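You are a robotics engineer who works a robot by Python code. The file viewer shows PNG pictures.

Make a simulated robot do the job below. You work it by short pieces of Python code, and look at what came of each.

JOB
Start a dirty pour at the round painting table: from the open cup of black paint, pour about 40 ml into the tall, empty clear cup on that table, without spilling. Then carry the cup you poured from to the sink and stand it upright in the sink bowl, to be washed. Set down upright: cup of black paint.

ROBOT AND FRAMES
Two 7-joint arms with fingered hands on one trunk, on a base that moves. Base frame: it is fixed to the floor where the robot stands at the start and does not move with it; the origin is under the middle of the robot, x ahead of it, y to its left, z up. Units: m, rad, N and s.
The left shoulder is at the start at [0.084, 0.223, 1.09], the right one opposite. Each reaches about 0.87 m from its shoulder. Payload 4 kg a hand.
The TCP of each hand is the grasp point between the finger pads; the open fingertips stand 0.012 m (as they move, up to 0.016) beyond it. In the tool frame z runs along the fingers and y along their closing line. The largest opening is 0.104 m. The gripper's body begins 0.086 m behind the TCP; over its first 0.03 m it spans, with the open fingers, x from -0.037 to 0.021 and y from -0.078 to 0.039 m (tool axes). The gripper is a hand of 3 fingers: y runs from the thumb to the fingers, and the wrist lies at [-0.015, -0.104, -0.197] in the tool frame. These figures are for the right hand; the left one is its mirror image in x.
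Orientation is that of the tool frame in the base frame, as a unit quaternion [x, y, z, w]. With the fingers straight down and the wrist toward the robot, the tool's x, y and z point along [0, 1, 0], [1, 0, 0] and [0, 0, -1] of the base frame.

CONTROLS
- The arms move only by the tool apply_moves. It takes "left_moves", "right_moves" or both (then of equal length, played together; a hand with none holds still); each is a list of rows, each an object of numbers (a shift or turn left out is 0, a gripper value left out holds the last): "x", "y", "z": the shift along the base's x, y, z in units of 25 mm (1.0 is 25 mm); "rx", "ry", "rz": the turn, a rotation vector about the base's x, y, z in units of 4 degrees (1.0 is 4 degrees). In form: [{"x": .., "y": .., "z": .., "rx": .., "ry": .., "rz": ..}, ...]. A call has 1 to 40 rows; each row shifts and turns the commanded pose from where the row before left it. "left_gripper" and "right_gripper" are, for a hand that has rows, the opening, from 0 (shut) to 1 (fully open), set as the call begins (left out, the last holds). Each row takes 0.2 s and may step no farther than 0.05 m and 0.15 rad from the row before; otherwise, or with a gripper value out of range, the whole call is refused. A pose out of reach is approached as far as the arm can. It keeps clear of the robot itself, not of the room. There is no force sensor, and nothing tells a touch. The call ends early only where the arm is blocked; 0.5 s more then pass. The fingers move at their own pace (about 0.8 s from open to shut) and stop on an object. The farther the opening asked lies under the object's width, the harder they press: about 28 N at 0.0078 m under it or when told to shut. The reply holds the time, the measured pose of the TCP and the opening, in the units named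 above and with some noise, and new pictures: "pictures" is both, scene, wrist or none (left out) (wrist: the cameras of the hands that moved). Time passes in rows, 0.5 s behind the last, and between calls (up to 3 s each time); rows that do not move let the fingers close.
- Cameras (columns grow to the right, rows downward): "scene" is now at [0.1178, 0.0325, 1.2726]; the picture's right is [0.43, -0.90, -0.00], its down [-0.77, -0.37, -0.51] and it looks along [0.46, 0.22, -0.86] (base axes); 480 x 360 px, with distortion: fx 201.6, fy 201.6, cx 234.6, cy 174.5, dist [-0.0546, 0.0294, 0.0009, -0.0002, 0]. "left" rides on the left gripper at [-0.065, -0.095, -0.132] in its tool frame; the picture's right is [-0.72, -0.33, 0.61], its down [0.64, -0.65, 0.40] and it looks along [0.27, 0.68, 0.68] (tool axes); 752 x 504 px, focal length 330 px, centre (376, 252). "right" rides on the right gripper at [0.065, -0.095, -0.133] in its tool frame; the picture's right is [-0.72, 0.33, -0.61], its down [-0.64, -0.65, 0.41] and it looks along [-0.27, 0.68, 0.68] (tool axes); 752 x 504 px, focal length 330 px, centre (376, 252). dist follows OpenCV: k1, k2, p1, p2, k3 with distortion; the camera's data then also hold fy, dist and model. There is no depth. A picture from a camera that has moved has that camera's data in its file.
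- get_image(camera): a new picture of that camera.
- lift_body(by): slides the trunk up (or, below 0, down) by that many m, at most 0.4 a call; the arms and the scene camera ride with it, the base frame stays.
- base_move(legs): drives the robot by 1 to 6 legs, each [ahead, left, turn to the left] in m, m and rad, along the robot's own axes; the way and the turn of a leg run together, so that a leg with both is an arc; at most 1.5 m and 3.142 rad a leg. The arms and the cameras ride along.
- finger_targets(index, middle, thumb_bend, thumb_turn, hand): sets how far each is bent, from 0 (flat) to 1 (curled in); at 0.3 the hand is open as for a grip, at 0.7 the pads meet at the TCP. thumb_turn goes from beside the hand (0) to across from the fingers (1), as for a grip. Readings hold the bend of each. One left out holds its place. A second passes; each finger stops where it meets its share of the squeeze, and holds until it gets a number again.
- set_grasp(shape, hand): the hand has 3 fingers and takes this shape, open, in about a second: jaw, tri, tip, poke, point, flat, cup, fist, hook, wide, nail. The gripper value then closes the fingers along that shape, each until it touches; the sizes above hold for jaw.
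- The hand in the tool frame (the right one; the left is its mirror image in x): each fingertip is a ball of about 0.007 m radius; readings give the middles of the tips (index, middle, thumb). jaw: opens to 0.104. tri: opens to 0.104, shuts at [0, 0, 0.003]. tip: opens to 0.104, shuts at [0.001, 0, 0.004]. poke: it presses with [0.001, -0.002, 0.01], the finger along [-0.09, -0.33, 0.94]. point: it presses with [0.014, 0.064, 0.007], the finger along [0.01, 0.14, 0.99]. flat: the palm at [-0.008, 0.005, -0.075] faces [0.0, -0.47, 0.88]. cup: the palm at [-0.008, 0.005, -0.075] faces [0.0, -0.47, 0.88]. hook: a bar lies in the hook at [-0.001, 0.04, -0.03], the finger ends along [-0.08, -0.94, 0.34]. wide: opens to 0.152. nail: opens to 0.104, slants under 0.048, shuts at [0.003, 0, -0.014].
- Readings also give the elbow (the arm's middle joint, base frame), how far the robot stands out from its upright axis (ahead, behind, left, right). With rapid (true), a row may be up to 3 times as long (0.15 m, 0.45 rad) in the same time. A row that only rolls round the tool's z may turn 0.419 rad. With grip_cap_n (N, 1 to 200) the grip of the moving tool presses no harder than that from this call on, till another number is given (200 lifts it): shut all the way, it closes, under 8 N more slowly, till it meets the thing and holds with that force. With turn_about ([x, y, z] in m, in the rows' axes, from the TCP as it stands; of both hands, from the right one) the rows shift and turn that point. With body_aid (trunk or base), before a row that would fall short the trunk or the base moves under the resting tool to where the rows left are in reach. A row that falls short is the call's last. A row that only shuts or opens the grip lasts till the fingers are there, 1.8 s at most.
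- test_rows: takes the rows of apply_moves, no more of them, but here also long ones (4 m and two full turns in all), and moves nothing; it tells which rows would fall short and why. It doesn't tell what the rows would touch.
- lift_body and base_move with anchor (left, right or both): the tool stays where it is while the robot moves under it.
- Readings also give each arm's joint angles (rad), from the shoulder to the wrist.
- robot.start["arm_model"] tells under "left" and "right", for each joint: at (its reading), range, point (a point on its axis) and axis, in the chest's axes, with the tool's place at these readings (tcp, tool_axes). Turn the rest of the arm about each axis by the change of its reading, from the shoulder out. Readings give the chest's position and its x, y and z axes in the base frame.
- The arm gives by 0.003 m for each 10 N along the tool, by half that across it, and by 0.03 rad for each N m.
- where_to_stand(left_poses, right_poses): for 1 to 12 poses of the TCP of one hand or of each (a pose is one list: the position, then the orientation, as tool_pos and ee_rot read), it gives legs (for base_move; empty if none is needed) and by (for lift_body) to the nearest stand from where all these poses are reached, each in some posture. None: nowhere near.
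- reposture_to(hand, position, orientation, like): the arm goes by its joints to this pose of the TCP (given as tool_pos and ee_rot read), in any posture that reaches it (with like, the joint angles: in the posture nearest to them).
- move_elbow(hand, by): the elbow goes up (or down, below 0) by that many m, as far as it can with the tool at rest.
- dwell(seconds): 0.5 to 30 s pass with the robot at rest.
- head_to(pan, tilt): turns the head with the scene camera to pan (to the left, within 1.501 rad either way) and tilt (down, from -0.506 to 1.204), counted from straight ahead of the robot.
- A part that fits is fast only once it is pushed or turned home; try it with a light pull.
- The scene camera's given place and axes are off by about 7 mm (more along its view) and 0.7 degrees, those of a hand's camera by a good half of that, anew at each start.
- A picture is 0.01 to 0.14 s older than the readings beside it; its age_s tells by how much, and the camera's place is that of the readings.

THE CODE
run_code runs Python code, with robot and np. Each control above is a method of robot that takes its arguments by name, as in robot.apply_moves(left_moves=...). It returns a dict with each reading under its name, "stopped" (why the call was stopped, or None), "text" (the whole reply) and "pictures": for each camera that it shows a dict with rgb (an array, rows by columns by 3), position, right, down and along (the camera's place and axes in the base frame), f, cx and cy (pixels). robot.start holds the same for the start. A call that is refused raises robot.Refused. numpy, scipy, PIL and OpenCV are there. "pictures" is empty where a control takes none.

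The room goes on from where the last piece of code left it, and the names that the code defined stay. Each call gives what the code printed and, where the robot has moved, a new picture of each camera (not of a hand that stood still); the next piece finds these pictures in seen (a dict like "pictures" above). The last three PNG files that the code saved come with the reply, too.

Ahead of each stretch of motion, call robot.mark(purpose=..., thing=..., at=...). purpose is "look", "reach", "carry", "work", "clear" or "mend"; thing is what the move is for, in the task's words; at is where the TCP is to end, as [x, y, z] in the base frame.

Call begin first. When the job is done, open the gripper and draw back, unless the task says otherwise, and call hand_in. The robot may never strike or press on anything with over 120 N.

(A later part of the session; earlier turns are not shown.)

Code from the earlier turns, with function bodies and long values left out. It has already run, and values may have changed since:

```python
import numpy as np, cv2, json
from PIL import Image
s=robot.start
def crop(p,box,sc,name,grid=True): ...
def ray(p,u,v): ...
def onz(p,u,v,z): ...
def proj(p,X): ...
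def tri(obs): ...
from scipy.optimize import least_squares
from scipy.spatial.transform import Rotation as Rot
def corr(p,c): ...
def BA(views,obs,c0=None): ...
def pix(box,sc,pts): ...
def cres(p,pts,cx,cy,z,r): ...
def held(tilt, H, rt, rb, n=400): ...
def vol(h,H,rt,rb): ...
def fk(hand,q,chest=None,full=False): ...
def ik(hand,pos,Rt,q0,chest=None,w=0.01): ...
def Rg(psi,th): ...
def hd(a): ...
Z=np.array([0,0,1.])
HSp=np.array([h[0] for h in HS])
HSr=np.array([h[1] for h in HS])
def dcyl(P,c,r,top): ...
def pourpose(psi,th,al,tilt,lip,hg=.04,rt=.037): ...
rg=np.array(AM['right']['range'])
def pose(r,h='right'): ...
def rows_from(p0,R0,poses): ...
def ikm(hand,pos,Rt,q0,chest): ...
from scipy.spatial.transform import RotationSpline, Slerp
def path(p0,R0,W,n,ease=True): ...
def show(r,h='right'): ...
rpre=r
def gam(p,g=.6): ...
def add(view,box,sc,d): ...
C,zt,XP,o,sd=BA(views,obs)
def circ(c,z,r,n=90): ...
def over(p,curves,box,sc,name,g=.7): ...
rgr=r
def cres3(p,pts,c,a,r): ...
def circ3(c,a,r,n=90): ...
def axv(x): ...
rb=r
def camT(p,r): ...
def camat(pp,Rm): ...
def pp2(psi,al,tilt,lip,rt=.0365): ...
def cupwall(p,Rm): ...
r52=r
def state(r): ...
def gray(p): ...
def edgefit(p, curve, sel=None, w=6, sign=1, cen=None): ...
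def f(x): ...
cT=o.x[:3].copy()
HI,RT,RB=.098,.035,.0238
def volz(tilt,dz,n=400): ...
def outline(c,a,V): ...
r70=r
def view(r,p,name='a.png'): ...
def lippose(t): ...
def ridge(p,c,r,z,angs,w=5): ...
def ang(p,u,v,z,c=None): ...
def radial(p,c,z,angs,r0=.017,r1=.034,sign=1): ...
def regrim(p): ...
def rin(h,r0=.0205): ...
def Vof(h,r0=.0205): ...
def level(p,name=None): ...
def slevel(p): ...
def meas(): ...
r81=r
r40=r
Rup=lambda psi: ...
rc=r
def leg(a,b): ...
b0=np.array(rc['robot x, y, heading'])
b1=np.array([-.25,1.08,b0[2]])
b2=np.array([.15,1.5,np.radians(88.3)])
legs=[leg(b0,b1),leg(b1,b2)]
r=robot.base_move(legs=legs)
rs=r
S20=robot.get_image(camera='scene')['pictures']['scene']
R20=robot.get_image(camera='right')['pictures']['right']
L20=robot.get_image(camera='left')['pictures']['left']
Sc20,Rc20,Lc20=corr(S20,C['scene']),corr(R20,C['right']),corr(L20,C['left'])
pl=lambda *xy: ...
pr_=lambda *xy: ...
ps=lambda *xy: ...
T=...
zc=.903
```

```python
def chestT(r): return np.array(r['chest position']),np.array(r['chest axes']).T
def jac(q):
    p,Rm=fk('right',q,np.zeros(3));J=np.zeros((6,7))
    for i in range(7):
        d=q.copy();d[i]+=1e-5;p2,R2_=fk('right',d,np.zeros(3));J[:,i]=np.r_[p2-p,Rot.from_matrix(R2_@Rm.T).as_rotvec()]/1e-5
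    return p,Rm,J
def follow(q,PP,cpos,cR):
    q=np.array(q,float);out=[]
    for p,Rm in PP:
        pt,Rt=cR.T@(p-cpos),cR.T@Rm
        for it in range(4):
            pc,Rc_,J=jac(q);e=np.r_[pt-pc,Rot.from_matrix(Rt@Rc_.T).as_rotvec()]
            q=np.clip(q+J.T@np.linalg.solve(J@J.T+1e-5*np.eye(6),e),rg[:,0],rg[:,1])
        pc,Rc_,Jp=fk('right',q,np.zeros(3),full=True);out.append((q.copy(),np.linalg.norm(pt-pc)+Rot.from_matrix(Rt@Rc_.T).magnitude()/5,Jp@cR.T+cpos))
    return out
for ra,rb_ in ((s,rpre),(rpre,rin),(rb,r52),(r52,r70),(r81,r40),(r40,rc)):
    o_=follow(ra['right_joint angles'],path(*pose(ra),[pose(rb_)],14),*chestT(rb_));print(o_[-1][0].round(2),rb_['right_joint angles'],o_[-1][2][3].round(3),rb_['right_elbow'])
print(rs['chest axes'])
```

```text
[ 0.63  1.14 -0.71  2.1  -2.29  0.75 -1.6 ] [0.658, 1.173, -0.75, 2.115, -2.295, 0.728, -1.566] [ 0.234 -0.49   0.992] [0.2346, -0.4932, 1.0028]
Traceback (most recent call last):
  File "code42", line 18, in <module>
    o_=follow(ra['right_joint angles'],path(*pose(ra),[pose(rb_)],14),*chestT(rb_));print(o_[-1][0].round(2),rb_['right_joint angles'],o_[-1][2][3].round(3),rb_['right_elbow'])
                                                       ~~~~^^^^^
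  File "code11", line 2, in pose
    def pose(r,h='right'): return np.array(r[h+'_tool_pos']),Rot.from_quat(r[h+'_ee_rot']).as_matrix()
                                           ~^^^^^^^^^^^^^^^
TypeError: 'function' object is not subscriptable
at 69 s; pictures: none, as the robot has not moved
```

```python
for ra,rb_ in ((rpre,rgr),(rb,r52),(r52,r70),(r81,r40),(r40,rc)):
    o_=follow(ra['right_joint angles'],path(*pose(ra),[pose(rb_)],14),*chestT(rb_));print(o_[-1][0].round(2),rb_['right_joint angles'],o_[-1][2][3].round(3),rb_['right_elbow'])
ZF,ZR=.75,.913
def dsink(P):
    # distance to counter with bowl, and to tap
    cx,cy,hx,hy,rr=.4225,2.325,.228,.182,.05
    qx=np.abs(P[:,0]-cx)-(hx-rr);qy=np.abs(P[:,1]-cy)-(hy-rr)
    ins=-(np.hypot(np.maximum(qx,0),np.maximum(qy,0))+np.minimum(np.maximum(qx,qy),0)-rr)
    up=P[:,2]-ZR
    d=np.where(ins>0,np.where(up>0,np.hypot(ins,up),ins),up)
    front=2.015-P[:,1];d=np.where(front>0,np.hypot(front,np.maximum(up,0)),d)
    tap=np.vstack([np.c_[np.full(12,.426),np.full(12,2.383),np.linspace(1.11,1.26,12)],np.c_[np.full(20,.425),np.full(20,2.558),np.linspace(.91,1.26,20)],np.c_[np.full(10,.425),2.47+.087*np.cos(np.linspace(0,np.pi,10)),1.24+.087*np.sin(np.linspace(0,np.pi,10))],[[.49,2.57,1.06],[.48,2.56,.98]]])
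    dt=np.linalg.norm(P[:,None]-tap[None],axis=2).min(1)-.018
    return d,dt
def clear(p,Rm,J):
    P=p+HSp@Rm.T;fa=J[5]+(J[3]-J[5])*np.linspace(0,1,10)[:,None];cw=cupwall(p,Rm)
    a,b=dsink(P);c,d=dsink(fa);e,f_=dsink(cw)
    return min((a-HSr).min(),e.min()),(c-.05).min(),min((b-HSr).min(),(d-.05).min(),f_.min())
def moved(r,b,dz=0):
    b0=np.array(r['robot x, y, heading']);Rz=Rot.from_euler('z',b[2]-b0[2]).as_matrix()
    f=lambda p:Rz@(p-np.r_[b0[:2],0])+np.r_[b[:2],dz]
    p,Rm=pose(r);cp,cR=chestT(r);return f(p),Rz@Rm,f(cp),Rz@cR
def sinkpath(p,Rm,spot,psi):
    Rf=Rup(psi);pf=np.r_[spot,ZF+.1]-Rf@cT
    mid=np.r_[pf[:2]+(p[:2]-pf[:2])*.3,pf[2]+.16];low=np.r_[pf[:2]+(p[:2]-pf[:2])*.05,pf[2]+.06]
    return path(p,Rm,[(mid,Rf),(low,Rf),(pf,Rf)],16,False),pf
for spot,bxs in (((.55,2.41),(.2,.3,.38)),((.30,2.39),(.05,.15))):
 for bx in bxs:
  for dz in (0,):
   for psi in (135,150,165,178):
    p,Rm,cp,cR=moved(rs,(bx,1.67,1.541),dz)
    PP,pf=sinkpath(p,Rm,spot,psi);o_=follow(rs['right_joint angles'],PP,cp,cR)
    cl=np.array([clear(*pp,oo[2]) for pp,oo in zip(PP,o_)]).min(0);Q=np.array([oo[0] for oo in o_])
    print(spot,bx,dz,psi,'err',round(max(oo[1] for oo in o_),3),'q',Q[-1].round(2),'marg',np.minimum(Q-rg[:,0],rg[:,1]-Q).min().round(2),'step',np.abs(np.diff(Q,axis=0)).max().round(2),'elb',o_[-1][2][3].round(2),'clr',cl.round(3))
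```

```text
[ 0.63  0.87 -0.86  1.96 -2.59  0.77 -1.5 ] [0.627, 0.874, -0.848, 1.974, -2.592, 0.775, -1.501] [ 0.264 -0.434  0.929] [0.2587, -0.4361, 0.9311]
[ 1.    0.84 -1.13  1.69 -1.93  1.45 -1.88] [1.019, 0.857, -1.15, 1.705, -1.915, 1.436, -1.873] [ 0.088 -0.083  1.145] [0.0882, -0.0866, 1.1515]
[ 1.16  0.63 -1.25  1.38 -1.81  1.7  -1.98] [1.157, 0.641, -1.248, 1.396, -1.805, 1.696, -1.969] [ 0.13  -0.01   1.155] [0.1287, -0.0153, 1.1576]
[ 1.    0.98 -1.16  1.85 -1.93  1.21 -1.85] [1.007, 0.995, -1.166, 1.866, -1.929, 1.213, -1.848] [ 0.069 -0.116  1.169] [0.0665, -0.117, 1.1708]
[ 0.66  1.58 -0.86  2.27 -1.99  0.43 -1.8 ] [0.654, 1.588, -0.866, 2.281, -1.995, 0.421, -1.794] [-0.082 -0.216  1.249] [-0.0832, -0.2152, 1.2523]
(0.55, 2.41) 0.2 0 135 err 0.0 q [ 0.7   0.78 -0.91  0.96 -2.65  0.33 -1.38] marg 0.21 step 0.13 elb [0.61 1.95 1.07] clr [0.01  0.015 0.079]
(0.55, 2.41) 0.2 0 150 err 0.0 q [ 0.77  0.75 -0.92  0.73 -1.28  0.27 -2.89] marg 0.12 step 0.34 elb [0.6  1.96 1.08] clr [-0.021 -0.011  0.079]
(0.55, 2.41) 0.2 0 165 err 0.177 q [ 0.94  0.49 -0.33  0.09 -1.26  0.77 -3.  ] marg 0.0 step 0.32 elb [0.53 2.02 1.1 ] clr [-0.04  -0.024  0.077]
(0.55, 2.41) 0.2 0 178 err 1.646 q [ 2.97  2.    1.41  1.26  1.07 -2.01  1.93] marg 0.0 step 6.0 elb [0.73 1.71 1.3 ] clr [-0.051  0.053  0.073]
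(0.55, 2.41) 0.3 0 135 err 0.024 q [ 0.7   0.66 -0.89  1.1  -2.86  0.54 -1.14] marg 0.0 step 0.12 elb [0.68 1.95 1.05] clr [0.01  0.012 0.092]
(0.55, 2.41) 0.3 0 150 err 0.0 q [ 0.8   0.72 -1.06  0.97 -2.35  0.24 -1.7 ] marg 0.3 step 0.11 elb [0.69 1.97 1.08] clr [-0.021 -0.011  0.099]
(0.55, 2.41) 0.3 0 165 err 0.039 q [ 0.78  0.59 -0.76  0.68 -1.31  0.45 -3.  ] marg 0.0 step 0.19 elb [0.66 1.98 1.06] clr [-0.04  -0.02   0.099]
(0.55, 2.41) 0.3 0 178 err 0.124 q [ 0.87  0.46 -0.45  0.38 -1.43  0.78 -3.  ] marg 0.0 step 0.35 elb [0.62 2.01 1.08] clr [-0.051 -0.015  0.099]
(0.55, 2.41) 0.38 0 135 err 0.054 q [ 0.81  0.59 -1.1   1.12 -2.86  0.66 -0.88] marg 0.0 step 0.11 elb [0.73 1.98 1.06] clr [0.01  0.015 0.098]
(0.55, 2.41) 0.38 0 150 err 0.0 q [ 0.77  0.59 -0.97  1.03 -2.69  0.39 -1.46] marg 0.17 step 0.11 elb [0.74 1.97 1.06] clr [-0.021 -0.011  0.119]
(0.55, 2.41) 0.38 0 165 err 0.0 q [ 0.87  0.6  -1.09  0.83 -1.48  0.25 -2.7 ] marg 0.31 step 0.27 elb [0.73 1.99 1.08] clr [-0.04 -0.02  0.12]
(0.55, 2.41) 0.38 0 178 err 0.137 q [ 0.93  0.36 -0.53  0.32 -1.3   0.68 -3.  ] marg 0.0 step 0.34 elb [0.66 2.02 1.08] clr [-0.051 -0.021  0.12 ]
(0.3, 2.39) 0.05 0 135 err 0.036 q [ 0.64  0.7  -0.87  1.21 -2.86  0.59 -1.11] marg 0.0 step 0.11 elb [0.45 1.94 1.05] clr [0.021 0.005 0.101]
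(0.3, 2.39) 0.05 0 150 err 0.0 q [ 0.72  0.77 -1.    1.09 -2.5   0.29 -1.59] marg 0.3 step 0.1 elb [0.46 1.95 1.07] clr [0.034 0.014 0.088]
(0.3, 2.39) 0.05 0 165 err 0.003 q [ 0.74  0.7  -0.88  0.87 -1.31  0.37 -3.  ] marg 0.0 step 0.18 elb [0.44 1.96 1.07] clr [0.055 0.023 0.077]
(0.3, 2.39) 0.05 0 178 err 0.171 q [ 0.9   0.44 -0.37  0.25 -1.34  0.82 -3.  ] marg 0.0 step 0.39 elb [0.37 2.01 1.08] clr [0.051 0.043 0.065]
(0.3, 2.39) 0.15 0 135 err 0.066 q [ 0.84  0.62 -1.2   1.23 -2.86  0.74 -0.75] marg 0.0 step 0.12 elb [0.51 1.98 1.07] clr [0.021 0.013 0.083]
(0.3, 2.39) 0.15 0 150 err 0.0 q [ 0.72  0.6  -0.95  1.15 -2.82  0.47 -1.36] marg 0.04 step 0.09 elb [0.51 1.96 1.05] clr [0.034 0.01  0.074]
(0.3, 2.39) 0.15 0 165 err 0.0 q [ 0.89  0.67 -1.24  1.   -1.91  0.18 -2.13] marg 0.31 step 0.15 elb [0.52 1.99 1.09] clr [0.056 0.032 0.062]
(0.3, 2.39) 0.15 0 178 err 0.055 q [ 0.8   0.5  -0.77  0.73 -1.35  0.53 -3.  ] marg 0.0 step 0.14 elb [0.48 1.99 1.06] clr [0.051 0.03  0.053]
at 69 s; pictures: none, as the robot has not moved
```

```python
import itertools
res=[]
for spot,bx,dz,psi in itertools.product(((.30,2.39),(.29,2.35),(.32,2.42)),(.12,.18,.24),(0,.05),(158,165,172)):
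    p,Rm,cp,cR=moved(rs,(bx,1.68,1.541),dz)
    PP,pf=sinkpath(p,Rm,spot,psi);o_=follow(rs['right_joint angles'],PP,cp,cR)
    cl=np.array([clear(*pp,oo[2]) for pp,oo in zip(PP,o_)]).min(0);Q=np.array([oo[0] for oo in o_])
    mg=np.minimum(Q-rg[:,0],rg[:,1]-Q)[2:].min();er=max(oo[1] for oo in o_)
    if er<.002: res.append((min(cl.min(),mg*.15),spot,bx,dz,psi,Q[-1].round(2),round(mg,2),np.abs(np.diff(Q,axis=0)).max().round(2),o_[-1][2][3].round(2),cl.round(3)))
for x in sorted(res,key=lambda x:-x[0])[:14]: print(*x)
```

```text
0.05327293447939997 (0.3, 2.39) 0.12 0.05 165 [ 1.12  0.59 -2.02  0.81 -1.7  -0.25 -1.72] 0.45 0.65 [0.46 2.04 1.17] [0.056 0.053 0.063]
0.040483962415417504 (0.3, 2.39) 0.18 0.05 165 [ 0.9   0.54 -1.37  0.85 -2.07  0.06 -1.91] 0.41 0.17 [0.51 2.01 1.12] [0.056 0.04  0.054]
0.036987830477544004 (0.3, 2.39) 0.24 0 172 [ 0.93  0.53 -1.24  0.97 -1.94  0.21 -2.17] 0.43 0.14 [0.57 2.02 1.08] [0.053 0.037 0.046]
0.03596799596431327 (0.3, 2.39) 0.24 0.05 165 [ 0.85  0.41 -1.18  0.82 -2.42  0.18 -1.75] 0.3 0.15 [0.54 2.   1.1 ] [0.056 0.036 0.046]
0.03383662958632444 (0.3, 2.39) 0.12 0 165 [ 0.88  0.74 -1.27  1.04 -1.74  0.15 -2.27] 0.45 0.19 [0.51 1.99 1.1 ] [0.056 0.034 0.064]
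0.03359604955076505 (0.3, 2.39) 0.18 0 172 [ 0.87  0.61 -1.15  0.97 -1.55  0.25 -2.63] 0.37 0.21 [0.54 2.   1.08] [0.053 0.034 0.051]
0.030123422678467224 (0.29, 2.35) 0.18 0.05 172 [ 0.89  0.63 -1.44  1.02 -1.94  0.03 -2.05] 0.42 0.17 [0.54 2.   1.13] [0.033 0.03  0.07 ]
0.028883286216165063 (0.32, 2.42) 0.12 0 158 [ 0.89  0.68 -1.22  0.92 -1.97  0.17 -2.02] 0.45 0.16 [0.49 2.   1.09] [0.029 0.038 0.051]
0.028883286216165063 (0.32, 2.42) 0.12 0.05 158 [ 1.14  0.49 -2.16  0.64 -1.58 -0.25 -1.61] 0.4 0.7 [0.43 2.04 1.16] [0.029 0.062 0.049]
0.028883286216165063 (0.32, 2.42) 0.24 0 158 [ 0.86  0.46 -1.04  0.94 -2.6   0.36 -1.57] 0.25 0.12 [0.55 2.01 1.06] [0.029 0.03  0.041]
0.02888328621616462 (0.32, 2.42) 0.18 0 158 [ 0.85  0.57 -1.09  0.95 -2.39  0.28 -1.73] 0.38 0.11 [0.53 2.   1.07] [0.029 0.032 0.045]
0.02888328621616462 (0.32, 2.42) 0.18 0.05 158 [ 0.91  0.47 -1.31  0.69 -2.18  0.08 -1.78] 0.29 0.19 [0.49 2.01 1.12] [0.029 0.048 0.041]
0.028839134809035615 (0.32, 2.42) 0.24 0.05 158 [ 0.88  0.34 -1.13  0.67 -2.53  0.18 -1.63] 0.19 0.19 [0.51 2.01 1.1 ] [0.029 0.042 0.035]
0.02812927896116449 (0.3, 2.39) 0.12 0.05 158 [ 0.78  0.61 -1.15  0.92 -2.38  0.14 -1.72] 0.31 0.13 [0.48 1.98 1.11] [0.045 0.028 0.069]
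at 69 s; pictures: none, as the robot has not moved
```

```python
SPOT=(.30,2.39);PS=167
robot.mark(purpose="carry",thing="cup of black paint",at=[0.31,2.33,0.97])
r=robot.base_move(legs=[[0.185,0,0]]);show(r);rs2=r
p,Rm=pose(r);PP,pf=sinkpath(p,Rm,SPOT,PS);o_=follow(r['right_joint angles'],PP,*chestT(r))
for pp,oo in zip(PP,o_): print(pp[0].round(3),oo[0].round(2),round(oo[1],3),np.round(clear(*pp,oo[2]),3))
print(robot.test_rows(right_moves=rows_from(p,Rm,PP))['text'])
S21=robot.get_image(camera='scene')['pictures']['scene'];R21=robot.get_image(camera='right')['pictures']['right'];L21=robot.get_image(camera='left')['pictures']['left']
Sc21,Rc21,Lc21=corr(S21,C['scene']),corr(R21,C['right']),corr(L21,C['left'])
dr=np.array([.4178,2.351,.749])
for nm,pc,sc,w in (('a.png',Sc21,20,24),('b.png',Lc21,9,55)):
    u,v=proj(pc,dr)[0];print(u,v);bx=(max(0,int(u)-w),max(0,int(v)-w),min(pc['rgb'].shape[1],int(u)+w),int(v)+w);print(bx)
    if bx[0]<bx[2]: over(pc,[(circ(dr,.749,.036,40),(255,0,0)),(circ(dr,.749,.055,40),(0,255,0))],bx,sc,nm,.9)
```

```text
stopped None t 70.8 pos [0.3546, 2.1598, 1.0393] rot [0.01, 0.935, 0.013, -0.354] gap 0.0548 q [0.656, 1.587, -0.866, 2.281, -1.995, 0.422, -1.794] elbow [0.7049, 1.8146, 1.2528] base [0.1683, 1.6712, 1.536] chest [0.1654, 1.6755, 1.2322]
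[0.349 2.185 1.036] [ 0.69  1.49 -0.87  2.2  -2.02  0.48 -1.79] 0.0 [0.067 0.209 0.132]
[0.343 2.209 1.03 ] [ 0.72  1.4  -0.88  2.13 -2.05  0.53 -1.78] 0.0 [0.07  0.203 0.111]
[0.338 2.231 1.023] [ 0.75  1.33 -0.89  2.06 -2.09  0.56 -1.77] 0.0 [0.079 0.196 0.093]
[0.333 2.252 1.014] [ 0.77  1.26 -0.91  1.99 -2.12  0.58 -1.76] 0.0 [0.091 0.187 0.078]
[0.328 2.272 1.004] [ 0.78  1.19 -0.92  1.93 -2.15  0.59 -1.75] 0.0 [0.105 0.177 0.068]
[0.324 2.29  0.993] [ 0.8   1.13 -0.93  1.86 -2.19  0.59 -1.74] 0.0 [0.108 0.166 0.063]
[0.32  2.307 0.981] [ 0.8   1.07 -0.94  1.79 -2.22  0.6  -1.74] 0.0 [0.102 0.156 0.057]
[0.317 2.322 0.969] [ 0.81  1.02 -0.95  1.72 -2.26  0.59 -1.73] 0.0 [0.097 0.146 0.057]
[0.313 2.336 0.955] [ 0.82  0.97 -0.97  1.65 -2.25  0.56 -1.76] 0.0 [0.092 0.134 0.06 ]
[0.31  2.35  0.937] [ 0.84  0.92 -0.99  1.56 -2.24  0.53 -1.79] 0.0 [0.086 0.121 0.071]
[0.308 2.362 0.917] [ 0.85  0.87 -1.02  1.47 -2.22  0.48 -1.84] 0.0 [0.081 0.105 0.082]
[0.305 2.373 0.895] [ 0.85  0.82 -1.05  1.37 -2.2   0.43 -1.88] 0.0 [0.076 0.089 0.086]
[0.303 2.381 0.873] [ 0.86  0.77 -1.08  1.28 -2.16  0.38 -1.94] 0.0 [0.068 0.074 0.091]
[0.302 2.387 0.852] [ 0.87  0.72 -1.12  1.19 -2.11  0.32 -1.99] 0.0 [0.062 0.06  0.101]
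[0.301 2.391 0.83 ] [ 0.88  0.68 -1.17  1.09 -2.02  0.26 -2.07] 0.0 [0.058 0.047 0.113]
[0.3   2.394 0.807] [ 0.91  0.63 -1.25  0.99 -1.86  0.19 -2.2 ] 0.0 [0.055 0.033 0.125]
every row is in reach
right fingertips at the last pose, as now bent (base frame): [[0.3, 2.43, 0.809], [0.312, 2.426, 0.798], [0.29, 2.359, 0.805]]
291.9308209628327 187.72082245870047
(267, 163, 315, 211)
817.5189945892924 81.6598189013389
(762, 26, 752, 136)
at 72 s; pictures: scene, right, left, a.png
```

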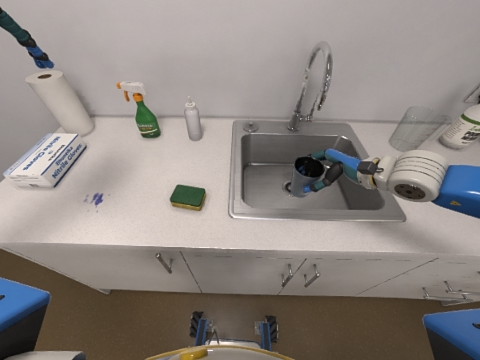

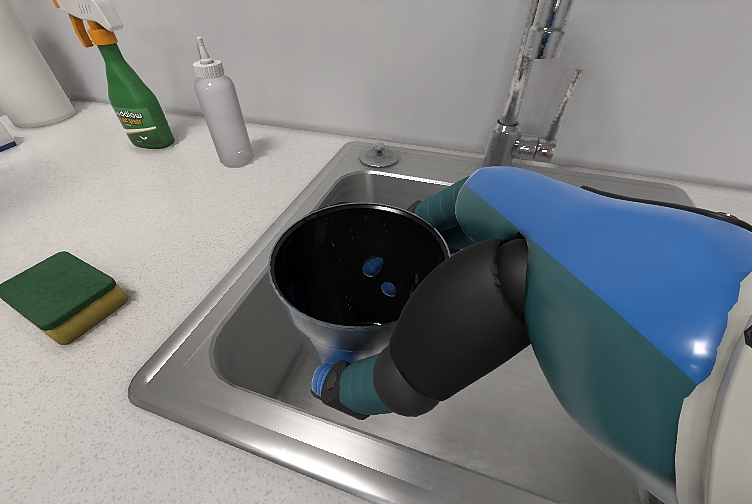

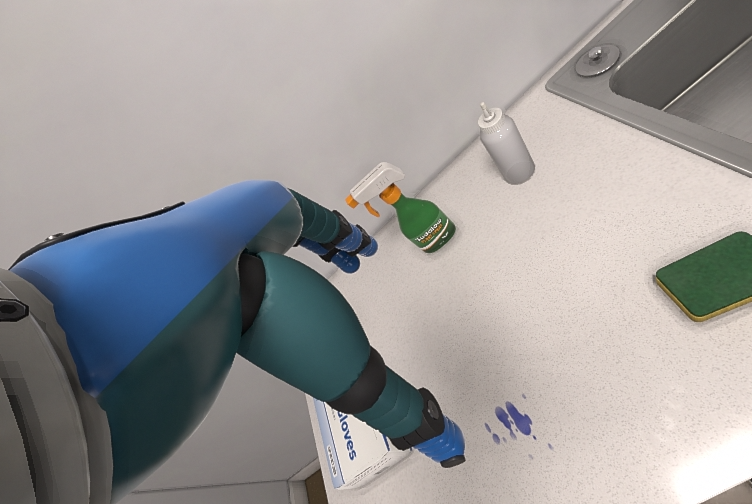

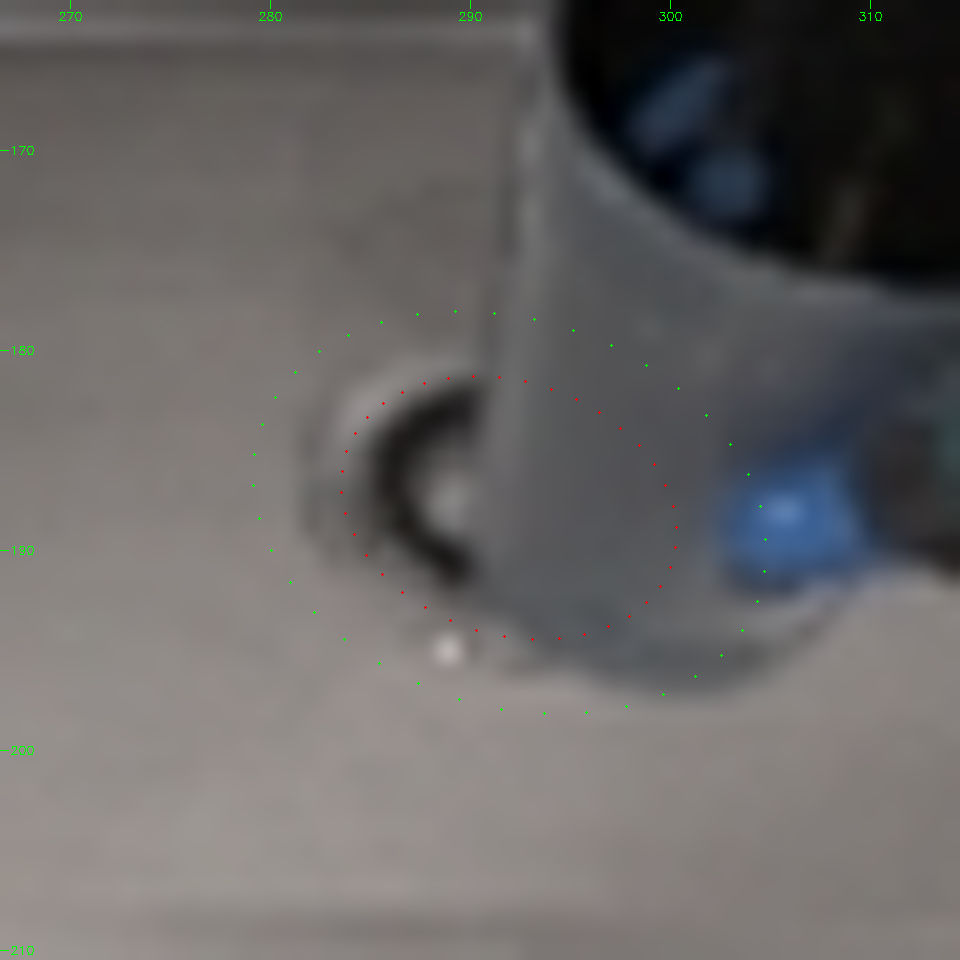

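```python
Rf=Rup(PS)
mid=np.r_[pf[:2]+(p[:2]-pf[:2])*.3,pf[2]+.155];low=np.r_[pf[:2]+(p[:2]-pf[:2])*.05,pf[2]+.075]
PP=path(p,Rm,[(mid,Rf),(low,Rf),(pf+Z*.03,Rf)],16)
o_=follow(rs2['right_joint angles'],PP,*chestT(rs2));print(np.array([clear(*pp,oo[2]) for pp,oo in zip(PP,o_)]).min(0))
robot.mark(purpose="carry",thing="cup of black paint",at=list(map(float,pf)))
r=robot.apply_moves(right_moves=rows_from(p,Rm,PP),pictures='both');show(r);rd=r;print(pf)
S22=robot.get_image(camera='scene')['pictures']['scene'];R22=robot.get_image(camera='right')['pictures']['right'];L22=robot.get_image(camera='left')['pictures']['left']
Sc22,Rc22,Lc22=corr(S22,C['scene']),corr(R22,C['right']),corr(L22,C['left'])
c,a=state(r);print(proj(Rc22,dr))
over(Rc22,[(circ3(c,a,.0372),(0,255,255))],(240,180,480,400),5,'a.png',.8)
over(Sc22,[(circ3(c,a,.0372,30),(0,255,255)),(circ3(c-a*.1,a,.0244,30),(0,255,0)),(circ(dr,.749,.036,40),(255,0,0))],(220,110,360,230),8,'b.png',.9)
```

```text
[0.0547 0.0533 0.0602]
stopped None t 75.3 pos [0.3002, 2.3958, 0.8373] rot [0.094, 0.93, 0.044, -0.354] gap 0.054 q [0.885, 0.686, -1.145, 1.115, -2.019, 0.283, -2.079] elbow [0.547, 1.9881, 1.092] base [0.1683, 1.6712, 1.536] chest [0.1652, 1.6766, 1.2319]
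[0.3    2.3944 0.8074]
tilt 0.11 lip-top [0.0015 2.1851 0.0339]
[[568.1749 491.3246]]
at 76 s; pictures: scene, right, a.png, b.png
```

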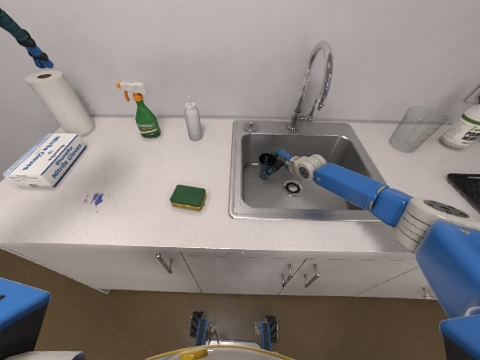

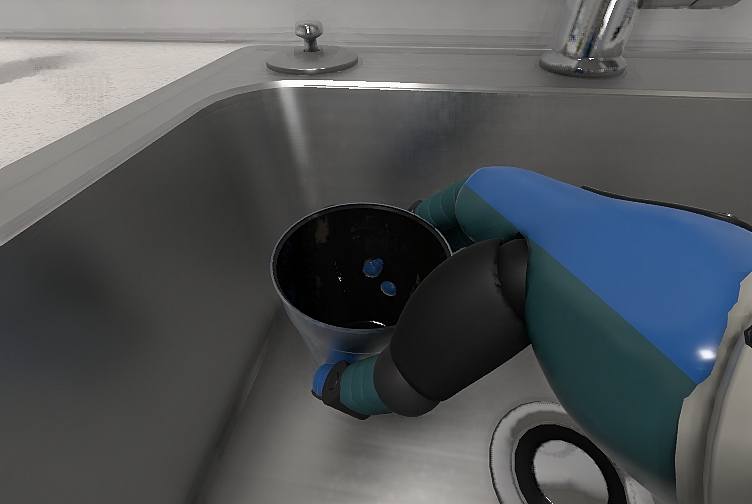

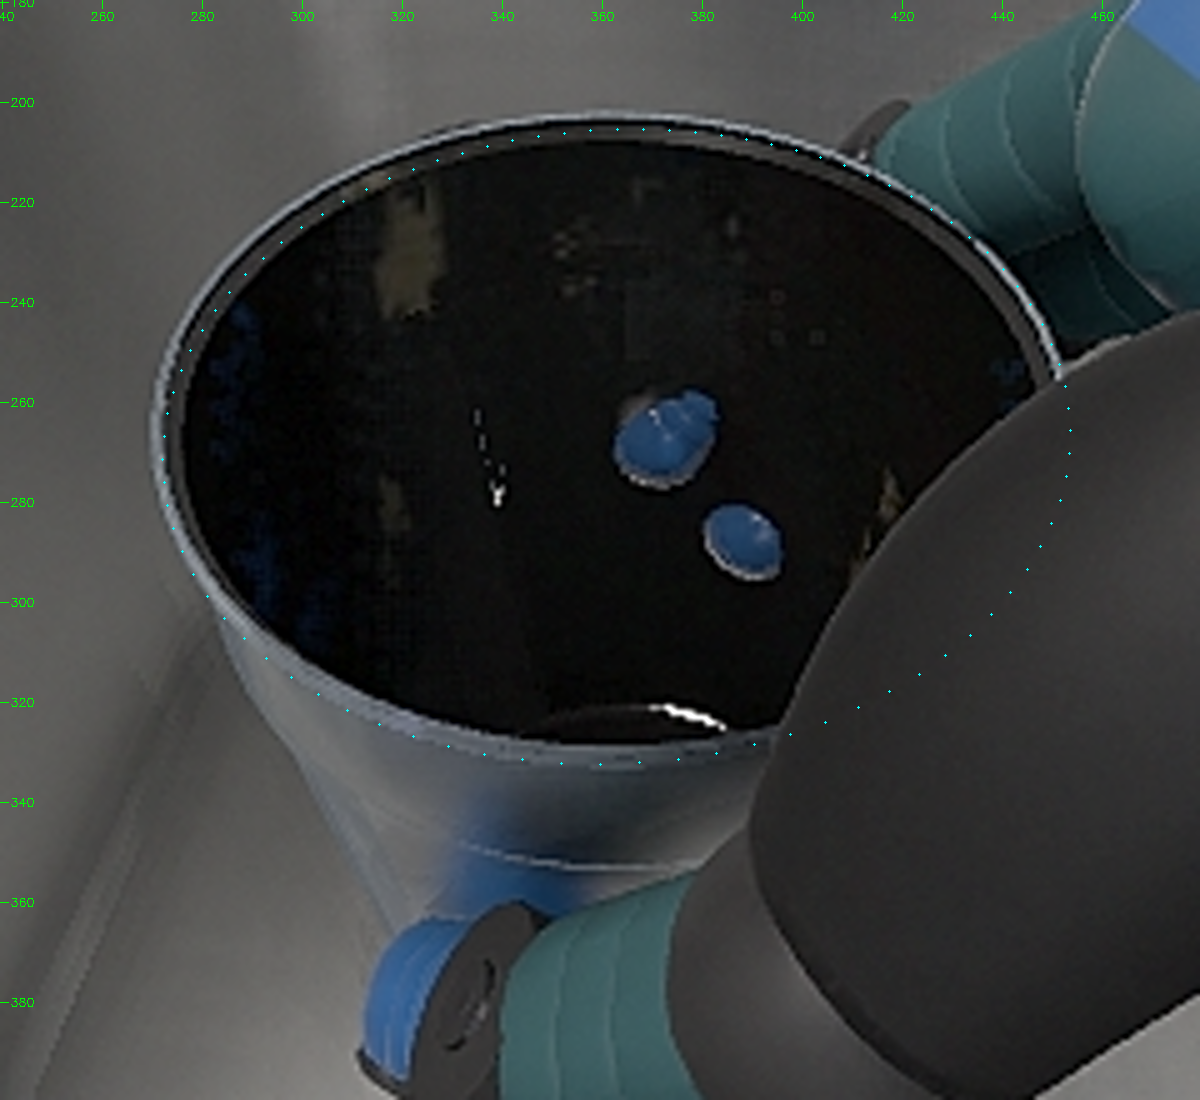

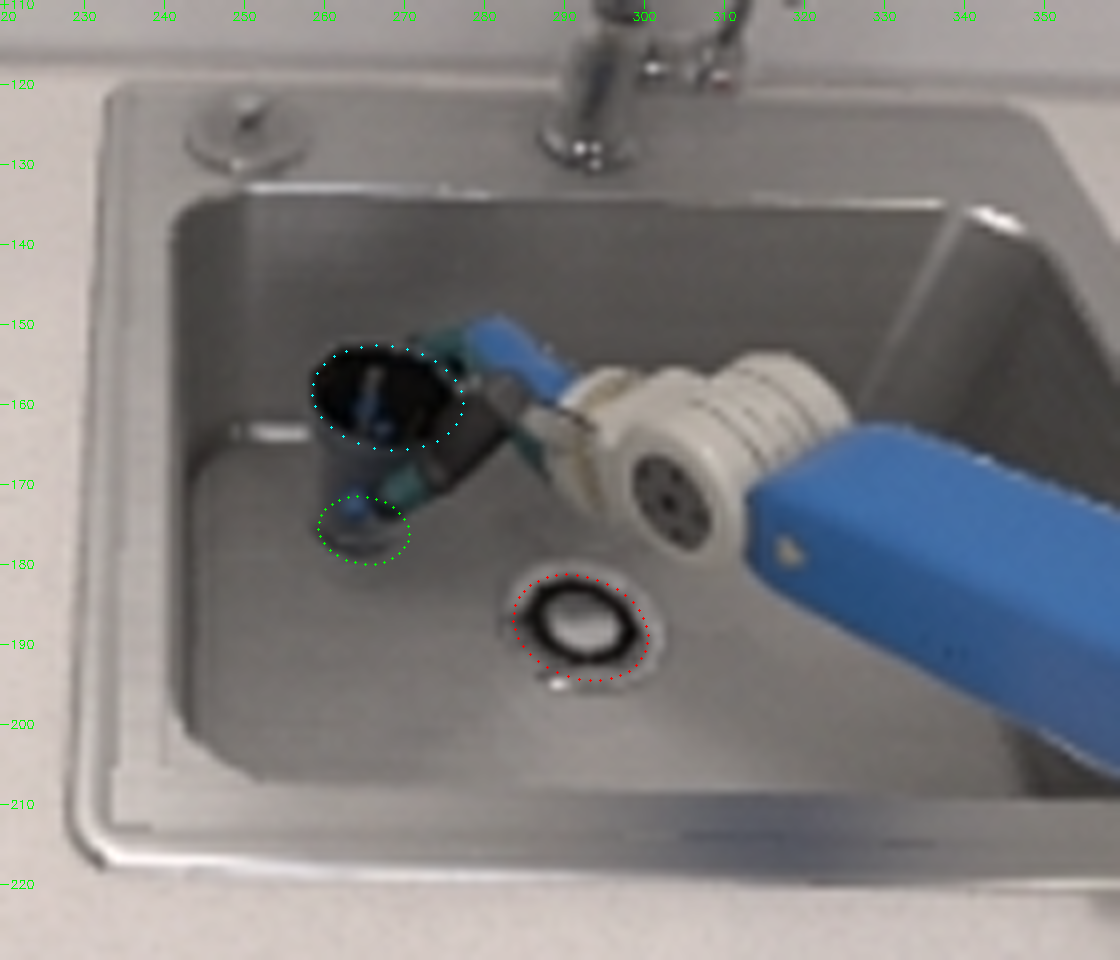

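```python
crop(R22,(470,385,660,504),6,'a.png')
flL=[pl(*x) for x in [(1040,255),(1060,210),(1130,168),(1220,145),(1275,155),(1296,190),(1270,237),(1200,278),(1110,298),(1060,288)]]
bkL=[pl(*x) for x in [(1080,245),(1100,208),(1160,178),(1215,170),(1248,195),(1225,237),(1165,265),(1110,271)]]
flR=[(489.5,450),(493,430),(503,414),(520,404.5),(540,401.5),(556,403),(491,475),(499,498)]
bkR=[(514,462),(517,442),(528,429),(548,423.5),(570,428),(517,482),(526,502),(622,490),(610,464)]
def f(x):
    cx,cy,z,r1,r2,z2=x
    return np.r_[cres(Lc20,flL,cx,cy,z,r1),cres(Rc22,flR,cx,cy,z,r1),cres(Lc20,bkL,cx,cy,z2,r2),cres(Rc22,bkR,cx,cy,z2,r2)]
o=least_squares(f,[.418,2.351,.75,.045,.03,.75]);print(o.x,o.fun.std());dfit=o.x
over(Rc22,[(circ(dfit,dfit[2],dfit[3]),(255,0,0)),(circ(dfit,dfit[5],dfit[4]),(0,255,0))],(470,385,660,504),6,'a.png',1)
over(Sc22,[(circ(dfit,dfit[2],dfit[3],40),(255,0,0)),(circ(dfit,dfit[5],dfit[4],30),(0,255,0))],(275,172,310,202),24,'b.png',1)
rim22=pix((240,180),5,[(610,111),(500,119),(400,146),(300,197),(220,268),(168,345),(150,430),(170,525),(215,600),(720,116),(820,142),(920,192),(1010,270),(1062,360),(400,727),(500,757),(620,768),(720,760)])
step22=pix((240,180),5,[(460,843),(540,861),(620,868),(690,865)])
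pd_,Rd=pose(rd)
def f(x):
    c=x[:3];a=axv(x[3:5]);return np.r_[cres3(Rc22,rim22,c,a,.0372),.5*cres3(Rc22,step22,c-a*.0176,a,.0355)]
o=least_squares(f,np.r_[pd_+Z*.043,0,0]);cc,aa=o.x[:3],axv(o.x[3:]);print(cc,np.degrees(o.x[3:]),o.fun.std(),'bottom',cc-aa*.1,'tcp',pd_)
lv22=pix((240,180),5,[(540,728),(590,711),(650,706),(690,713),(725,727)])
o=least_squares(lambda x:cres3(Rc22,lv22,cc-aa*(.1-x[0]),Z,RB+(RT-RB)*(x[0]-.002)/HI+.0005),[.015]);print('left in cup',o.x,vol(o.x[0]-.002,HI,RT,RB))
```

```text
[0.424  2.3588 0.7401 0.0463 0.0309 0.7401] 0.0010803965383327117
[0.3004 2.3907 0.8819] [ 2.477  -1.1539] 0.00020333575243422408 bottom [0.2961 2.3927 0.782 ] tcp [0.3002 2.3958 0.8373]
left in cup [0.0145] 23.686845353270158
at 76 s; pictures: a.png, b.png
```

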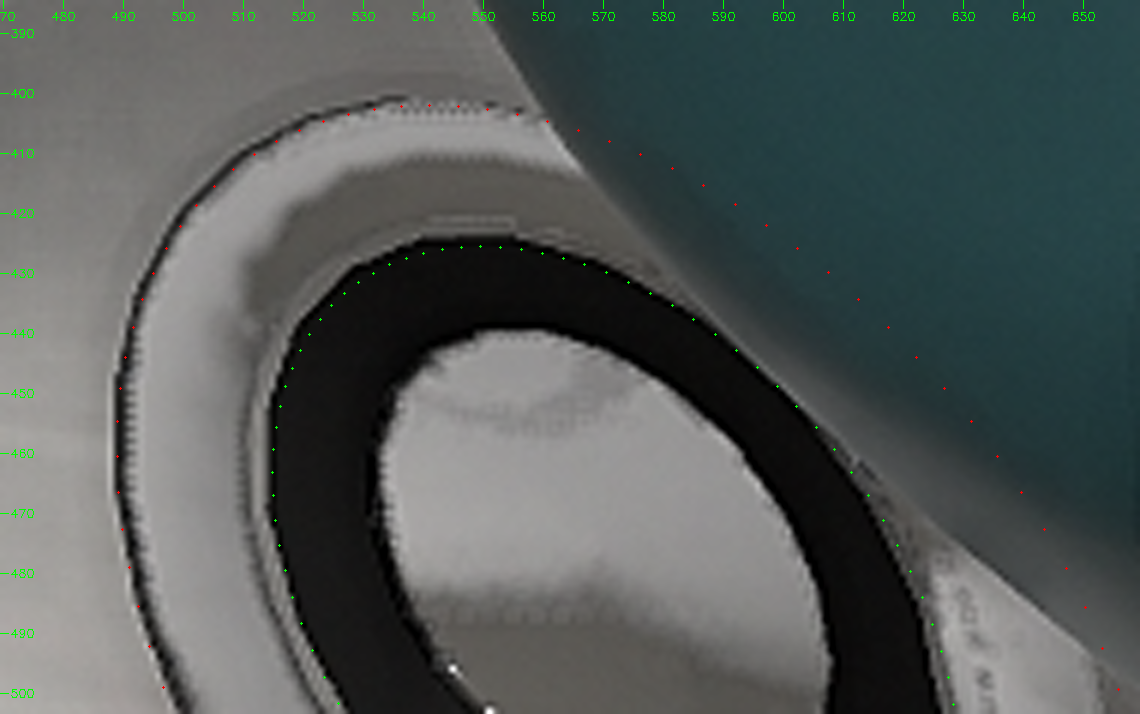

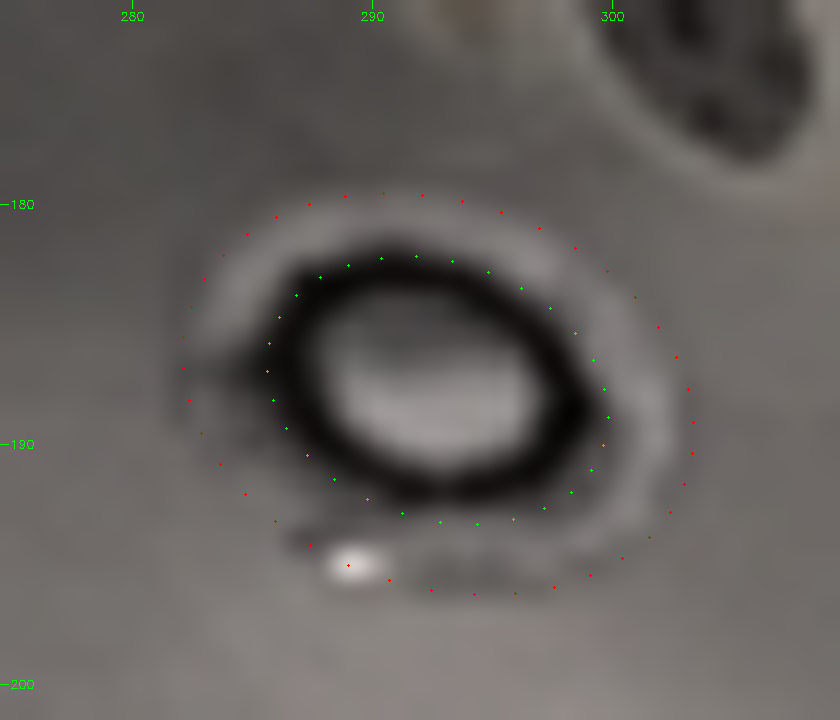

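```python
def fitc(p,pts,z): return least_squares(lambda x:cres(p,pts,x[0],x[1],z,x[2]),[.42,2.35,.04]).x
bkS=pix((275,172),24,[(400,243),(320,258),(268,330),(280,420),(360,490),(470,510),(560,480),(597,410),(560,325),(490,268)])
for z in (.735,.74,.745,.75):
    print(z,'flange L',fitc(Lc20,flL,z),'R',fitc(Rc22,flR,z),'| black L',fitc(Lc20,bkL,z),'R',fitc(Rc22,bkR,z),'S',fitc(Sc22,bkS,z))
print('plug',tri([(Rc22,311,58),(Sc22,250.3,126.3)]),tri([(Rc22,311,58),(Lc20,*pl(486,161))]),tri([(Rc22,311,58),(Rc21,379,158)]),tri([(Rc22,311,58),(Lc22,597,60)]))
```

```text
0.735 flange L [0.4287 2.3612 0.0464] R [0.4239 2.3633 0.0447] | black L [0.4291 2.3616 0.0307] R [0.425 2.362 0.031] S [0.4243 2.3656 0.0309]
0.74 flange L [0.4246 2.3578 0.046 ] R [0.4217 2.3618 0.0437] | black L [0.425  2.3581 0.0304] R [0.4228 2.3606 0.0303] S [0.4224 2.3617 0.0306]
0.745 flange L [0.4205 2.3544 0.0457] R [0.4195 2.3604 0.0428] | black L [0.4209 2.3547 0.0302] R [0.4206 2.3591 0.0297] S [0.4206 2.3577 0.0304]
0.75 flange L [0.4163 2.3509 0.0453] R [0.4173 2.3589 0.0419] | black L [0.4167 2.3513 0.03  ] R [0.4184 2.3577 0.029 ] S [0.4188 2.3538 0.0302]
plug (array([0.2355, 2.5614, 0.9151]), [0.0004076757451938953, 0.00040767574519387327]) (array([0.2378, 2.5549, 0.9166]), [0.0001901335209815272, 0.00019013352098145713]) (array([0.2395, 2.5487, 0.9181]), [0.0003271937433253691, 0.00032719374332537747]) (array([0.2371, 2.5564, 0.916 ]), [0.0005074205010208436, 0.0005074205010212774])
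at 76 s; pictures: none, as the robot has not moved
```

```python
Rfix=Rot.from_rotvec(np.cross(aa,Z)*.7).as_matrix();Rn=Rfix@Rd
bT=Rd.T@(cc-aa*.1-pd_)
pf2=np.array([.297,2.392,.7415])-Rn@bT
fr=np.array([.12,.32,.54,.72,.84,.92,.97,1.])
sl=Slerp([0,1],Rot.from_matrix([Rd,Rn]))
PP=[(pd_+(pf2-pd_)*k,sl(min(1,k*1.5)).as_matrix()) for k in fr]
o_=follow(rd['right_joint angles'],PP,*chestT(rd));print(o_[-1][0].round(2),np.round(clear(*PP[-1],o_[-1][2]),3),pf2)
robot.mark(purpose="carry",thing="cup of black paint",at=list(map(float,pf2)))
r=robot.apply_moves(right_moves=rows_from(pd_,Rd,PP),pictures='both');show(r);rp=r;print(r['right_fingertips'])
R23=robot.get_image(camera='right')['pictures']['right'];S23=robot.get_image(camera='scene')['pictures']['scene']
im=crop(gam(R23,.8),(240,180,480,400),5,'a.png')
for u,v in rim22+step22: cv2.circle(im,(int((u-240+.5)*5),int((v-180+.5)*5)),2,(255,0,0),-1)
Image.fromarray(im).save('a.png');crop(S23,(235,140,315,210),13,'b.png')
```

```text
[ 0.9   0.6  -1.22  0.96 -1.88  0.22 -2.22] [0.053 0.029 0.127] [0.2994 2.3958 0.7969]
stopped None t 77.7 pos [0.2971, 2.3944, 0.797] rot [0.094, 0.935, 0.039, -0.341] gap 0.054 q [0.888, 0.611, -1.21, 0.983, -1.93, 0.222, -2.18] elbow [0.5274, 1.9954, 1.0796] base [0.1683, 1.6712, 1.536] chest [0.1651, 1.6766, 1.2319]
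[[0.0059, 0.0352, 0.0038], [-0.0106, 0.0337, 0.004], [0.0008, -0.0363, 0.0035]]
at 78 s; pictures: scene, right, a.png, b.png
```

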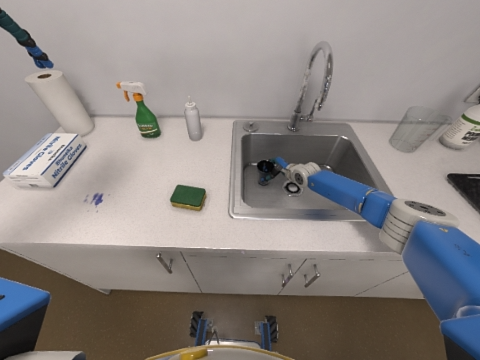

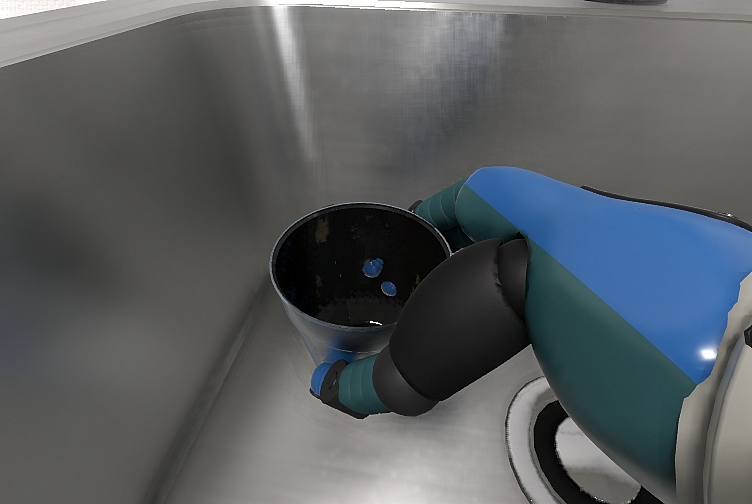

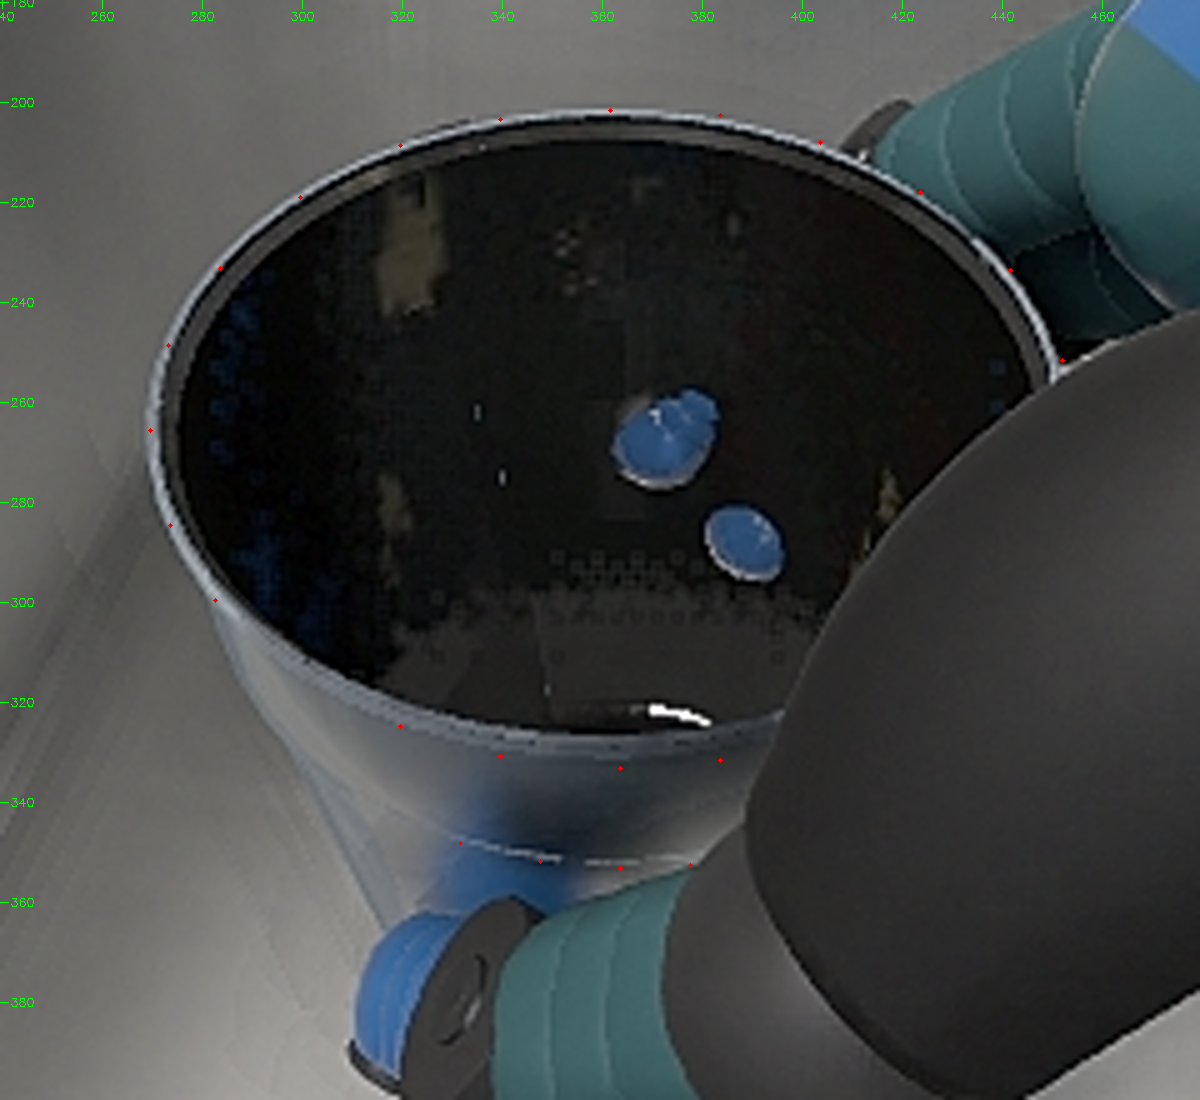

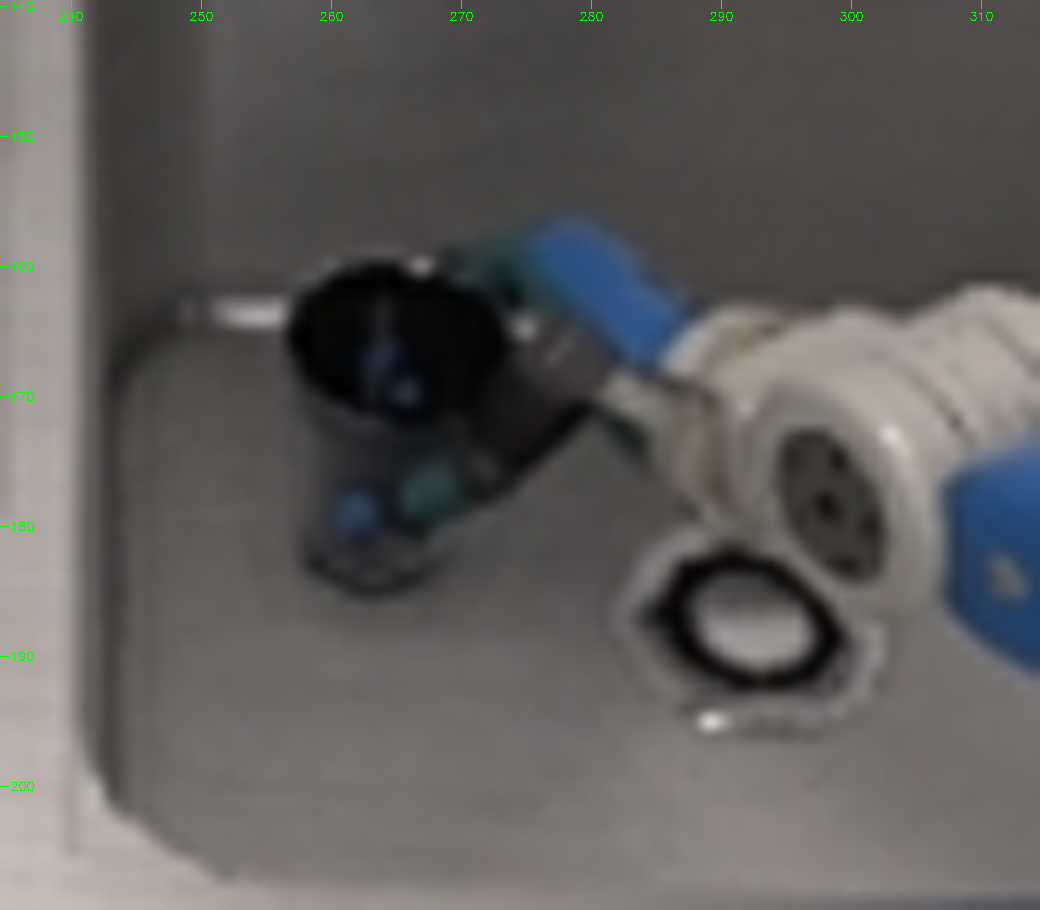

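```python
p,Rm=pose(rp)
robot.mark(purpose="clear",thing="cup of black paint",at=[0.38,2.2,1.04])
r=robot.apply_moves(right_moves=[{}],right_gripper=1.0,pictures='both');show(r);ro=r
p,Rm=pose(r)
W=[(p-Rm[:,2]*.05,Rm),(p-Rm[:,2]*.085+np.array([0,-.01,.02]),Rm),(np.array([.36,2.29,.96]),Rm),(np.array([.37,2.17,1.04]),Rm)]
PPo=path(p,Rm,W,16);o_=follow(r['right_joint angles'],PPo,*chestT(r))
HSo=HSp.copy();HSo[[0,1],1]=.06;HSo[[2,3],1]=.06;HSo[5,1]=-.06;HSo[6,1]=-.058;HSo[7,1]=-.055
for pp,oo in zip(PPo,o_):
    P=pp[0]+HSo@pp[1].T
    print(pp[0].round(3),oo[0].round(2),round(oo[1],3),np.round(clear(*pp,oo[2]),3),(dcyl(P,(.296,2.391),.037,.843)-HSr).min().round(3))
print(robot.test_rows(right_moves=rows_from(p,Rm,PPo))['text'])
```

```text
stopped None t 82.9 pos [0.2972, 2.3944, 0.7972] rot [0.095, 0.935, 0.039, -0.341] gap 0.098 q [0.888, 0.611, -1.21, 0.983, -1.932, 0.222, -2.178] elbow [0.5274, 1.9954, 1.0796] base [0.1683, 1.6712, 1.536] chest [0.165, 1.6765, 1.2319]
[0.305 2.394 0.805] [ 0.9   0.63 -1.22  1.   -1.9   0.23 -2.19] 0.0 [0.055 0.034 0.124] 0.009
[0.314 2.392 0.816] [ 0.89  0.68 -1.21  1.05 -1.91  0.25 -2.18] 0.0 [0.057 0.042 0.119] 0.011
[0.325 2.389 0.83 ] [ 0.89  0.73 -1.19  1.11 -1.92  0.27 -2.15] 0.0 [0.06  0.052 0.11 ] 0.016
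[0.337 2.384 0.849] [ 0.89  0.79 -1.18  1.19 -1.94  0.3  -2.12] 0.0 [0.065 0.064 0.101] 0.024
[0.348 2.377 0.872] [ 0.89  0.86 -1.15  1.28 -1.97  0.33 -2.07] 0.0 [0.072 0.081 0.094] 0.038
[0.353 2.365 0.895] [ 0.88  0.93 -1.12  1.39 -2.03  0.38 -2.  ] 0.0 [0.084 0.096 0.09 ] 0.051
[0.356 2.345 0.916] [ 0.85  1.01 -1.08  1.53 -2.11  0.43 -1.9 ] 0.0 [0.1   0.108 0.082] 0.066
[0.358 2.32  0.937] [ 0.81  1.09 -1.04  1.67 -2.17  0.48 -1.81] 0.0 [0.108 0.12  0.074] 0.085
[0.36  2.294 0.957] [ 0.77  1.16 -0.99  1.8  -2.22  0.52 -1.73] 0.0 [0.107 0.135 0.076] 0.107
[0.362 2.271 0.975] [ 0.74  1.24 -0.96  1.91 -2.24  0.55 -1.67] 0.0 [0.097 0.152 0.079] 0.13
[0.364 2.248 0.991] [ 0.71  1.31 -0.92  2.01 -2.25  0.57 -1.62] 0.0 [0.078 0.168 0.088] 0.152
[0.366 2.227 1.006] [ 0.69  1.38 -0.89  2.1  -2.26  0.58 -1.58] 0.0 [0.065 0.183 0.102] 0.173
[0.367 2.208 1.018] [ 0.66  1.44 -0.86  2.18 -2.26  0.58 -1.53] 0.0 [0.059 0.195 0.117] 0.193
[0.368 2.192 1.028] [ 0.64  1.5  -0.83  2.24 -2.27  0.58 -1.5 ] 0.0 [0.061 0.205 0.128] 0.209
[0.369 2.179 1.035] [ 0.62  1.54 -0.81  2.29 -2.27  0.57 -1.47] 0.0 [0.065 0.212 0.138] 0.221
[0.37 2.17 1.04] [ 0.61  1.58 -0.8   2.32 -2.27  0.57 -1.45] 0.0 [0.07  0.217 0.145] 0.23
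every row is in reach
right fingertips at the last pose, as now bent (base frame): [[0.377, 2.229, 1.042], [0.388, 2.225, 1.03], [0.357, 2.112, 1.039]]
at 84 s; pictures: scene, right
```

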